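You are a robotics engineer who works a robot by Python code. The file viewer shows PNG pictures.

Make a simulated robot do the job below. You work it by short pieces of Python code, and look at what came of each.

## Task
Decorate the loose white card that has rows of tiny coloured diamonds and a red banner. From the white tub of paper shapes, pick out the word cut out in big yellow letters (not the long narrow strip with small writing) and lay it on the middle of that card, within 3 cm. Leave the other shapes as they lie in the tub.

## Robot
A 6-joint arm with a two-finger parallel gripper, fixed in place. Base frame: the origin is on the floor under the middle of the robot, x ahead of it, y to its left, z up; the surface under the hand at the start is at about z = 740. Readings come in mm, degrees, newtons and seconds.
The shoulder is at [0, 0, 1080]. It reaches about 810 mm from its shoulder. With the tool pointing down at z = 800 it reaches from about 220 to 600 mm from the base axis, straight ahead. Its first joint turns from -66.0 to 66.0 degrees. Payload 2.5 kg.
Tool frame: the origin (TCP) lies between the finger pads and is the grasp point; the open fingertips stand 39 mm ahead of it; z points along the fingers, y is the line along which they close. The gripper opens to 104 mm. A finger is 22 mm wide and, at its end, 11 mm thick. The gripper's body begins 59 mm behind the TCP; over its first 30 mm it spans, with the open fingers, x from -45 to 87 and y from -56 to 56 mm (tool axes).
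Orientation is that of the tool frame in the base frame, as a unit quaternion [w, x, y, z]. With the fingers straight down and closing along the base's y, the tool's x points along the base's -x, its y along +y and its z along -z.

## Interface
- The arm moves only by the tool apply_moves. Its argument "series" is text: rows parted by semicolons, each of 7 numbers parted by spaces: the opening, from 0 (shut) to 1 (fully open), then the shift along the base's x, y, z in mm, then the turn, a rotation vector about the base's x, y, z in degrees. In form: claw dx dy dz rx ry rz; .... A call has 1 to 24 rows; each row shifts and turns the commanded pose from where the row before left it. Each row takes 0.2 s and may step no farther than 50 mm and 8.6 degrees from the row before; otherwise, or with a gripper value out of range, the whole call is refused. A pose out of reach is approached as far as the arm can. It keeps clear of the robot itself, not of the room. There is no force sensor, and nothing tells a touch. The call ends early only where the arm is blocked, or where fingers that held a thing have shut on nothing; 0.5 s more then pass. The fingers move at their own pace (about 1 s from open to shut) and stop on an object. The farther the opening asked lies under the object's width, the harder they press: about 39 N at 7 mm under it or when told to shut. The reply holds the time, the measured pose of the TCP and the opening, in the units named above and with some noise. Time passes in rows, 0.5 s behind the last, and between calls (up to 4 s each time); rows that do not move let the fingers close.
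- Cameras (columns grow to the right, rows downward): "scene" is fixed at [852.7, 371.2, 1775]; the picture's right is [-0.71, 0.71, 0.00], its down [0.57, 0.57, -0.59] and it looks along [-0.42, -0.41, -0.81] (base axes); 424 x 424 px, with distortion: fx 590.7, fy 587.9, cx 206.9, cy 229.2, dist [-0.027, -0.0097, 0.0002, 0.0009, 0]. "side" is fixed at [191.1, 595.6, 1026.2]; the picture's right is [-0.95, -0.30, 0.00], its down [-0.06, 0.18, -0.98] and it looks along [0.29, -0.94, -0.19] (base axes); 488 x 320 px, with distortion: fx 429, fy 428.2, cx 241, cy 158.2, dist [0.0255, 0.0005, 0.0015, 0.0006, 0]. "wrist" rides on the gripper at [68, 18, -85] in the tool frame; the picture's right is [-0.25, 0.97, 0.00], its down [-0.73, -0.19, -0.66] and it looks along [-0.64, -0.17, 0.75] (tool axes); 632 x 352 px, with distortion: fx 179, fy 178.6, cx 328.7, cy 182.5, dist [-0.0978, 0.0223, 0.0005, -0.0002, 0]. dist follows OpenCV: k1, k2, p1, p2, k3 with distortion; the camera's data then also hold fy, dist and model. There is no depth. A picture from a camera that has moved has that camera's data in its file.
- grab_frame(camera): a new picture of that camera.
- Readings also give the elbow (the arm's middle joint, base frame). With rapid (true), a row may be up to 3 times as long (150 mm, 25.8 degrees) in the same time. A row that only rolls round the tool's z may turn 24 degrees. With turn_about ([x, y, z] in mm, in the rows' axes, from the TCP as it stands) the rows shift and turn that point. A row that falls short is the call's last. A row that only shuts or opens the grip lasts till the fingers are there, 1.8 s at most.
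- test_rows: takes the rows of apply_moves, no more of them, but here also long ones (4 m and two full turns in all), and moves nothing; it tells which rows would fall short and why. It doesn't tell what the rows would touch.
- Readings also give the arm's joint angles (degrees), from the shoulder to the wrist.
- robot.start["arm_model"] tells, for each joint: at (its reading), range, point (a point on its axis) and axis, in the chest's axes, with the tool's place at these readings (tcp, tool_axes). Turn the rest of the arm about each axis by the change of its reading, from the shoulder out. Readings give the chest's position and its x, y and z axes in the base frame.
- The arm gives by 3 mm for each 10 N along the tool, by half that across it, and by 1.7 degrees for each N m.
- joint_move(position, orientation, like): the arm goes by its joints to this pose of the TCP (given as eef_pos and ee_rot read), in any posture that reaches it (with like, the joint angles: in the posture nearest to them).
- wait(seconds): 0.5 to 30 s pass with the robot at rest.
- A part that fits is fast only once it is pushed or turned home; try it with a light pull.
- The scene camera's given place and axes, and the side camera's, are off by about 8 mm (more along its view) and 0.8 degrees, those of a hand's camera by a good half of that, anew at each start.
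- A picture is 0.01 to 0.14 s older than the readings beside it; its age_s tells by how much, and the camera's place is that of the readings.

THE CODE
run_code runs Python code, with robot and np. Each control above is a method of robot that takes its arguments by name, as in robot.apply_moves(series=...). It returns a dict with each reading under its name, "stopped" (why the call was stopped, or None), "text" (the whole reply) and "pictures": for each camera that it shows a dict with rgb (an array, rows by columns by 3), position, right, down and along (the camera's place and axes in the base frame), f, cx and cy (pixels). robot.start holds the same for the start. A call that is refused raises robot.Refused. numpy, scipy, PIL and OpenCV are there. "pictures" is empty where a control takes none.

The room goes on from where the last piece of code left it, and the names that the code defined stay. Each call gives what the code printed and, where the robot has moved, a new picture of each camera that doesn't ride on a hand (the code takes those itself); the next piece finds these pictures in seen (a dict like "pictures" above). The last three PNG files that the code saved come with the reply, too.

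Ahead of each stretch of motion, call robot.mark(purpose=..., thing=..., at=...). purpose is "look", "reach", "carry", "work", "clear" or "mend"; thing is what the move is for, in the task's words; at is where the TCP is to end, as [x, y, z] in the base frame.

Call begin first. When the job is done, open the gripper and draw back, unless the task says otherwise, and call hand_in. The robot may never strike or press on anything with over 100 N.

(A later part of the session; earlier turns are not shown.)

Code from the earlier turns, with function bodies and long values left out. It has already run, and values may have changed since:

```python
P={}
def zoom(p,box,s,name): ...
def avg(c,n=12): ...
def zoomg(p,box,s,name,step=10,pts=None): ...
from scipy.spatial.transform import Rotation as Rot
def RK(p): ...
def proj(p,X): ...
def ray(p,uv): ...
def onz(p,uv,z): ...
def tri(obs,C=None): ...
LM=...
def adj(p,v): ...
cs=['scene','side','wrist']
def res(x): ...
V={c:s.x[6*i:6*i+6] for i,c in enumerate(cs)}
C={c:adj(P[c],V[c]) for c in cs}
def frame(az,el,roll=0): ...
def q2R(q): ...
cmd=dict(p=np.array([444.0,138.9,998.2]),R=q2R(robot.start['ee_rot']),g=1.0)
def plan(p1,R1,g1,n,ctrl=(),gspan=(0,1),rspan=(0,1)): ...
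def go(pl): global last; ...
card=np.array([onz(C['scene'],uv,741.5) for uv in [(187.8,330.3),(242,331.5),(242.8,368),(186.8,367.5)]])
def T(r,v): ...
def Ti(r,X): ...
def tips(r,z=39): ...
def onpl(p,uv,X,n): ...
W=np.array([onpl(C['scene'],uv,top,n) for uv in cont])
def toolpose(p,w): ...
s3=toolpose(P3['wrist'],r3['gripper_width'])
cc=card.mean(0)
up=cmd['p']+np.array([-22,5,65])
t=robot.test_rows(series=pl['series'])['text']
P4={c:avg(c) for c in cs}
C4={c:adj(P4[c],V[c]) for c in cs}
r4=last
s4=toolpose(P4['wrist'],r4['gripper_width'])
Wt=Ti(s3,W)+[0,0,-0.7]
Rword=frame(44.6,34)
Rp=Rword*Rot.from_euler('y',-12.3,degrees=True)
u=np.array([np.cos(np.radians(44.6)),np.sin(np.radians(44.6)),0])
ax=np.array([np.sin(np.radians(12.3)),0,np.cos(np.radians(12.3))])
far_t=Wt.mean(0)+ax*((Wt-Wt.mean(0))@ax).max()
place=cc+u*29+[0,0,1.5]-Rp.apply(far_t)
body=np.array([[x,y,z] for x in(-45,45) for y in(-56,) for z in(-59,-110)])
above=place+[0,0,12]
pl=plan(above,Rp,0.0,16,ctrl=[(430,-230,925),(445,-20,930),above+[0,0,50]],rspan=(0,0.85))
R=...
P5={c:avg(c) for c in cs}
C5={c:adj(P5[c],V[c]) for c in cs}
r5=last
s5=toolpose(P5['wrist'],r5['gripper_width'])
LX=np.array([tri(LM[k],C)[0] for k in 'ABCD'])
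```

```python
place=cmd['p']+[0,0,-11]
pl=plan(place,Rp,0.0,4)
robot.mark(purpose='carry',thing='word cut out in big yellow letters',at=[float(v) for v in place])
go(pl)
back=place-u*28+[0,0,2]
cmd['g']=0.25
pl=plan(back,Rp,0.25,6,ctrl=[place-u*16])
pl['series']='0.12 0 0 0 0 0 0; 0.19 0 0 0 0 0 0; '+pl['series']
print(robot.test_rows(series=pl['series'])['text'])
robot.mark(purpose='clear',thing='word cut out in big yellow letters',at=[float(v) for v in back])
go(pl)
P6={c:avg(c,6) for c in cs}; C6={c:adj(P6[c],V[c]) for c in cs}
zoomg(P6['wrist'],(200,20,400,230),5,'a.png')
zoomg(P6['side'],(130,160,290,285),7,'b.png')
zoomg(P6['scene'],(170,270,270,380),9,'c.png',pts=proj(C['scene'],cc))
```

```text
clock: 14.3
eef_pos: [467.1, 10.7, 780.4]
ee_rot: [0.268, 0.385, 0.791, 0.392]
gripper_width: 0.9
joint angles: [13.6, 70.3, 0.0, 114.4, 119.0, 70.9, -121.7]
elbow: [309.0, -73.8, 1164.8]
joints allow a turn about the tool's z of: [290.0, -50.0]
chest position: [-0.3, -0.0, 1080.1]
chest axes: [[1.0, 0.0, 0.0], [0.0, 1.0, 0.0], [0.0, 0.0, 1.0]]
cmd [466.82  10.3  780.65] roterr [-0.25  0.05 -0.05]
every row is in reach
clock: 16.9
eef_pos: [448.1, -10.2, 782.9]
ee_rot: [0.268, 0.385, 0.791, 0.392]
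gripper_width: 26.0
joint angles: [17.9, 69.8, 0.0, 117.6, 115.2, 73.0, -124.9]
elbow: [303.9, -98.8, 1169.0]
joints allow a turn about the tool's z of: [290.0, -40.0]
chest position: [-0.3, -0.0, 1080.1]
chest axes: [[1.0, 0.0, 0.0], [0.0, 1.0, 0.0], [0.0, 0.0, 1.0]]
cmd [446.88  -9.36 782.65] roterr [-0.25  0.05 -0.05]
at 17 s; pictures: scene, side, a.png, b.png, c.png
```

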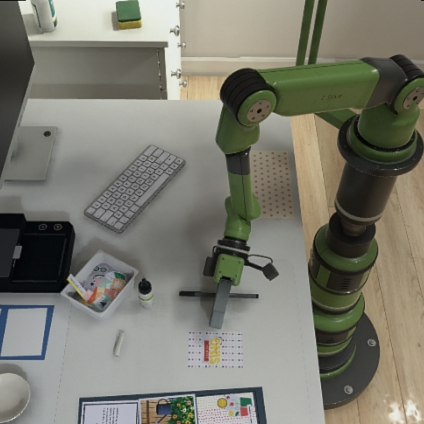

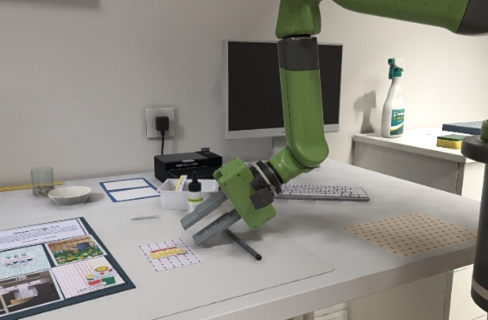

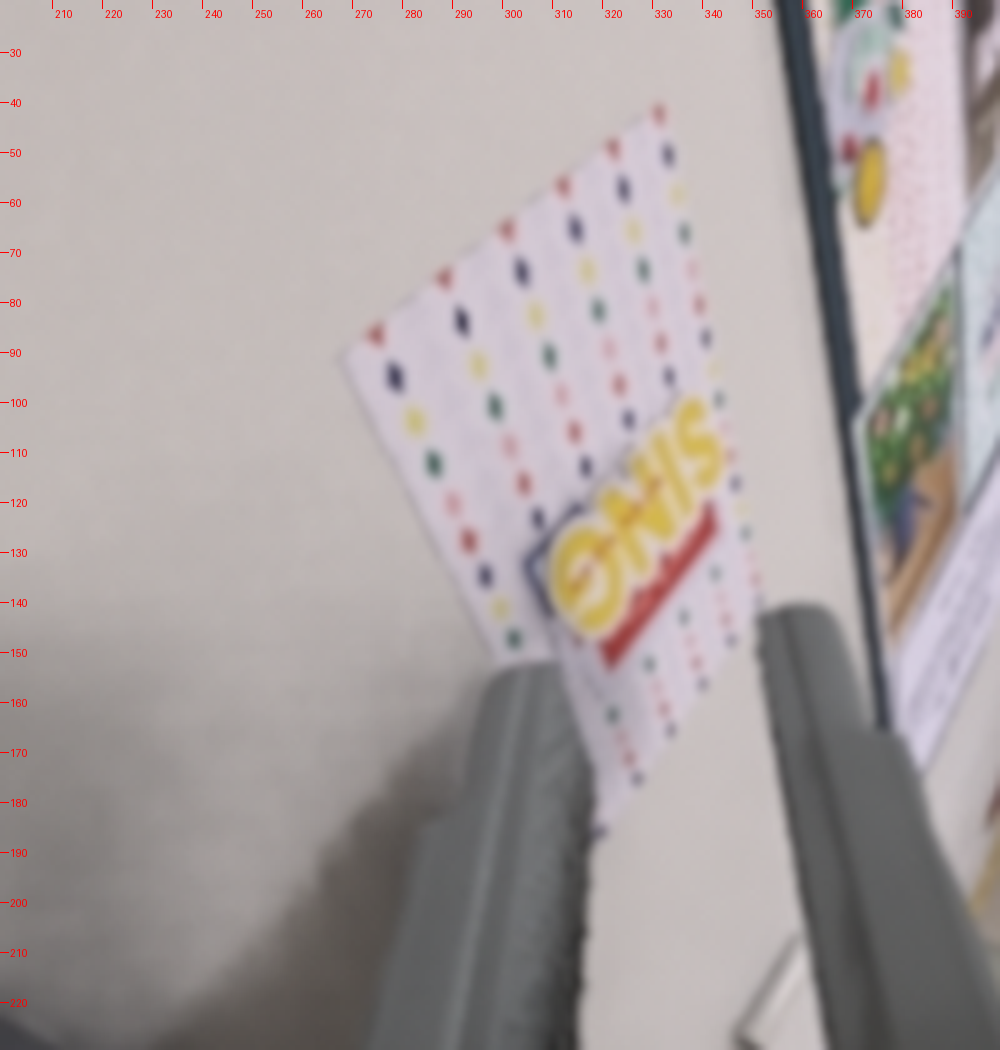

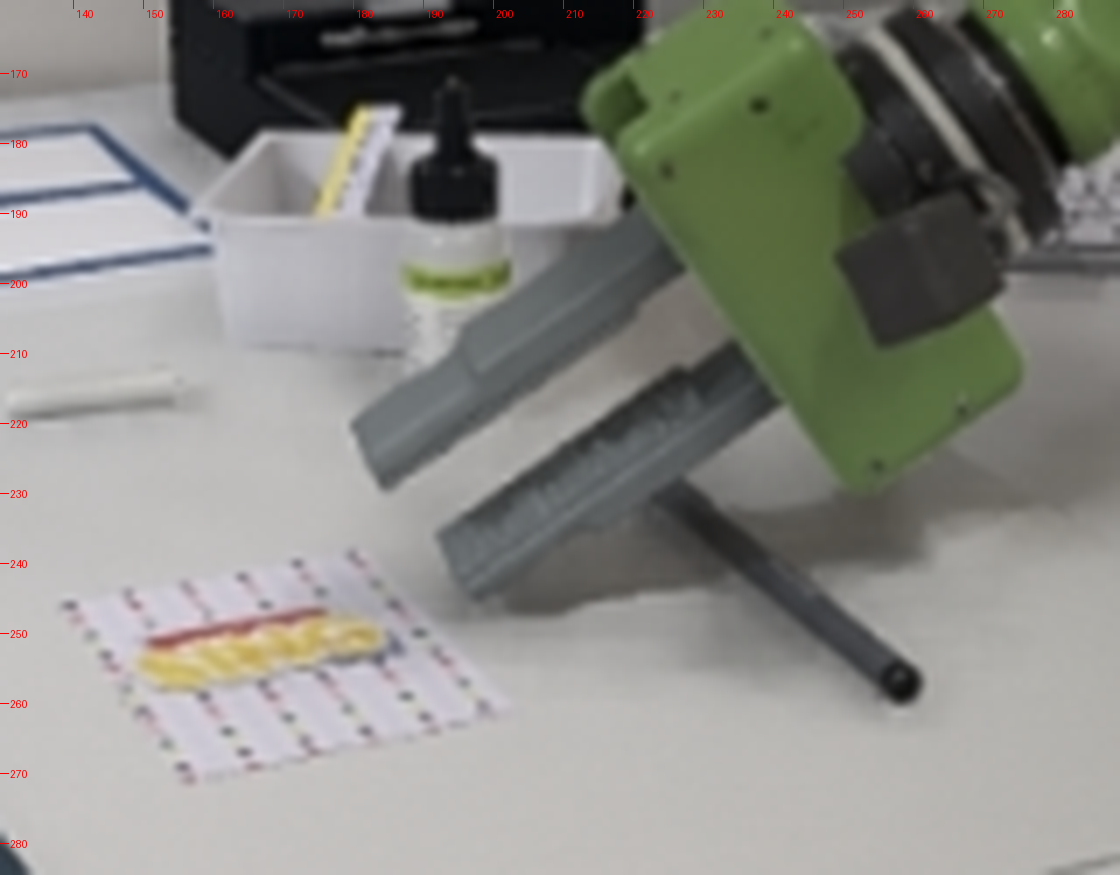

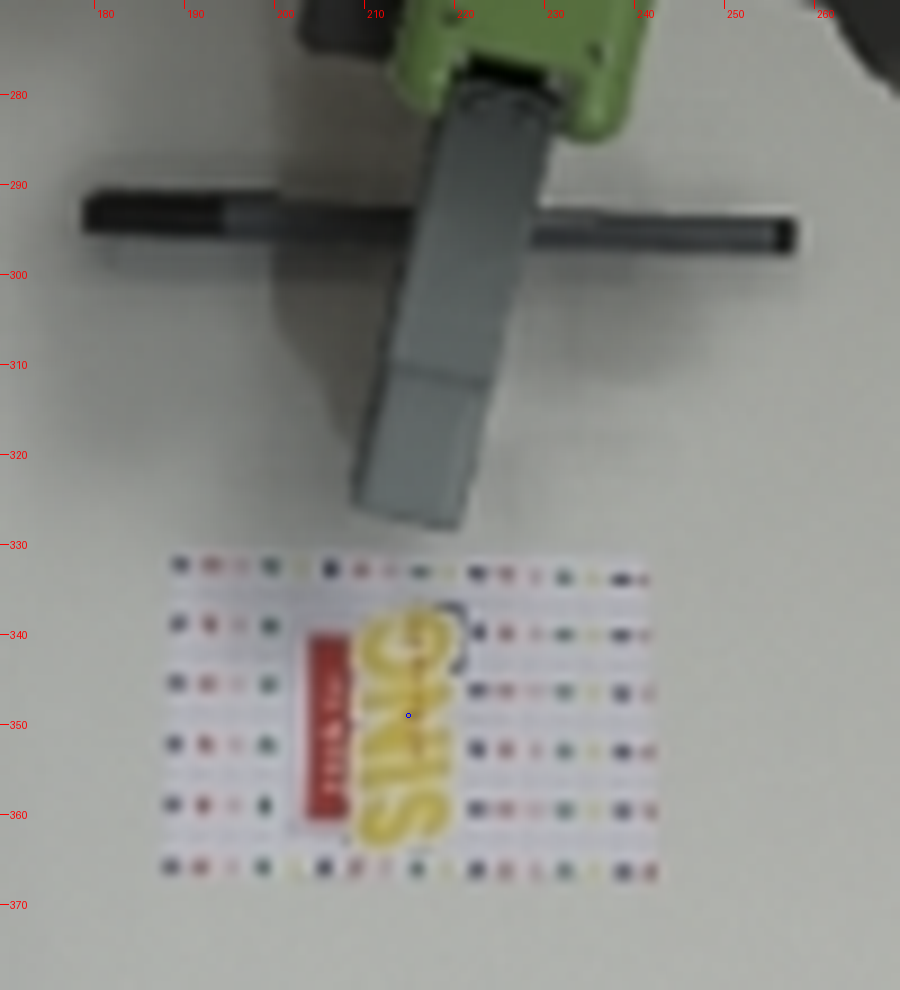

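```python
end=cmd['p']+np.array([-10,-10,150])
pl=plan(end,Rp,1.0,8,gspan=(0.4,1))
t=robot.test_rows(series=pl['series'])['text']; print(t); assert 'every row' in t
robot.mark(purpose='clear',thing='word cut out in big yellow letters',at=[float(v) for v in end])
go(pl)
P7={c:avg(c,8) for c in ['scene','side']}
im=P7['scene']['rgb'].astype(float); m=(im[...,0]-im[...,2]>25)&(im[...,1]-im[...,2]>20); M=np.zeros_like(m); M[335:365,207:222]=1
ys,xs=np.nonzero(m&M); wc=onz(C['scene'],(xs.mean(),ys.mean()),743); print(wc,cc,np.linalg.norm((wc-cc)[:2]))
zoom(np.vstack([P['scene']['rgb'][235:385,45:275],P7['scene']['rgb'][235:385,45:275]]),(0,0,230,300),4,'a.png')
```

```text
every row is in reach
clock: 18.9
eef_pos: [437.8, -19.6, 932.9]
ee_rot: [0.268, 0.386, 0.791, 0.393]
gripper_width: 104.0
joint angles: [20.2, 41.1, 0.0, 130.5, 109.2, 60.3, -106.4]
elbow: [223.4, -84.1, 1313.2]
joints allow a turn about the tool's z of: [280.0, -60.0]
chest position: [-0.3, -0.0, 1080.1]
chest axes: [[1.0, 0.0, 0.0], [0.0, 1.0, 0.0], [0.0, 0.0, 1.0]]
cmd [436.88 -19.36 932.65] roterr [-0.13  0.05 -0.11]
[491.49  26.84 743.  ] [488.02  24.8  741.5 ] 4.028545537639441
at 19 s; pictures: scene, side, a.png
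```

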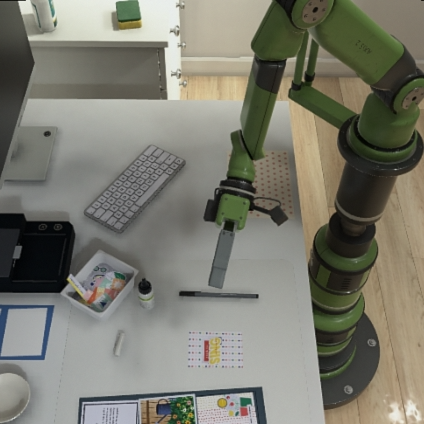

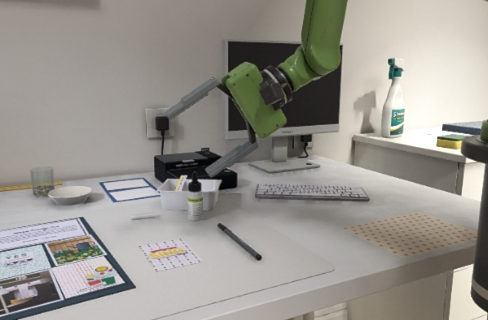

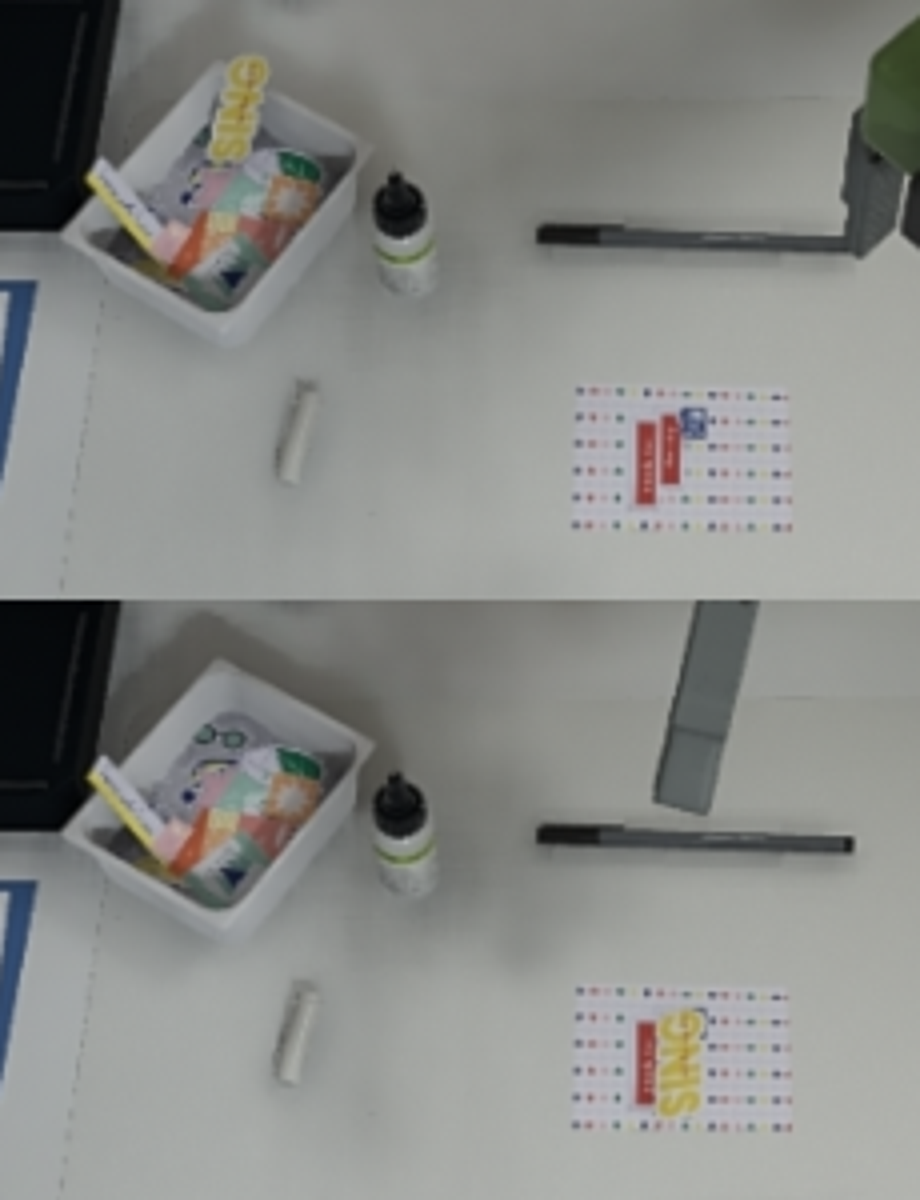

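Request:
hand_in()

```text
Handed in.
```

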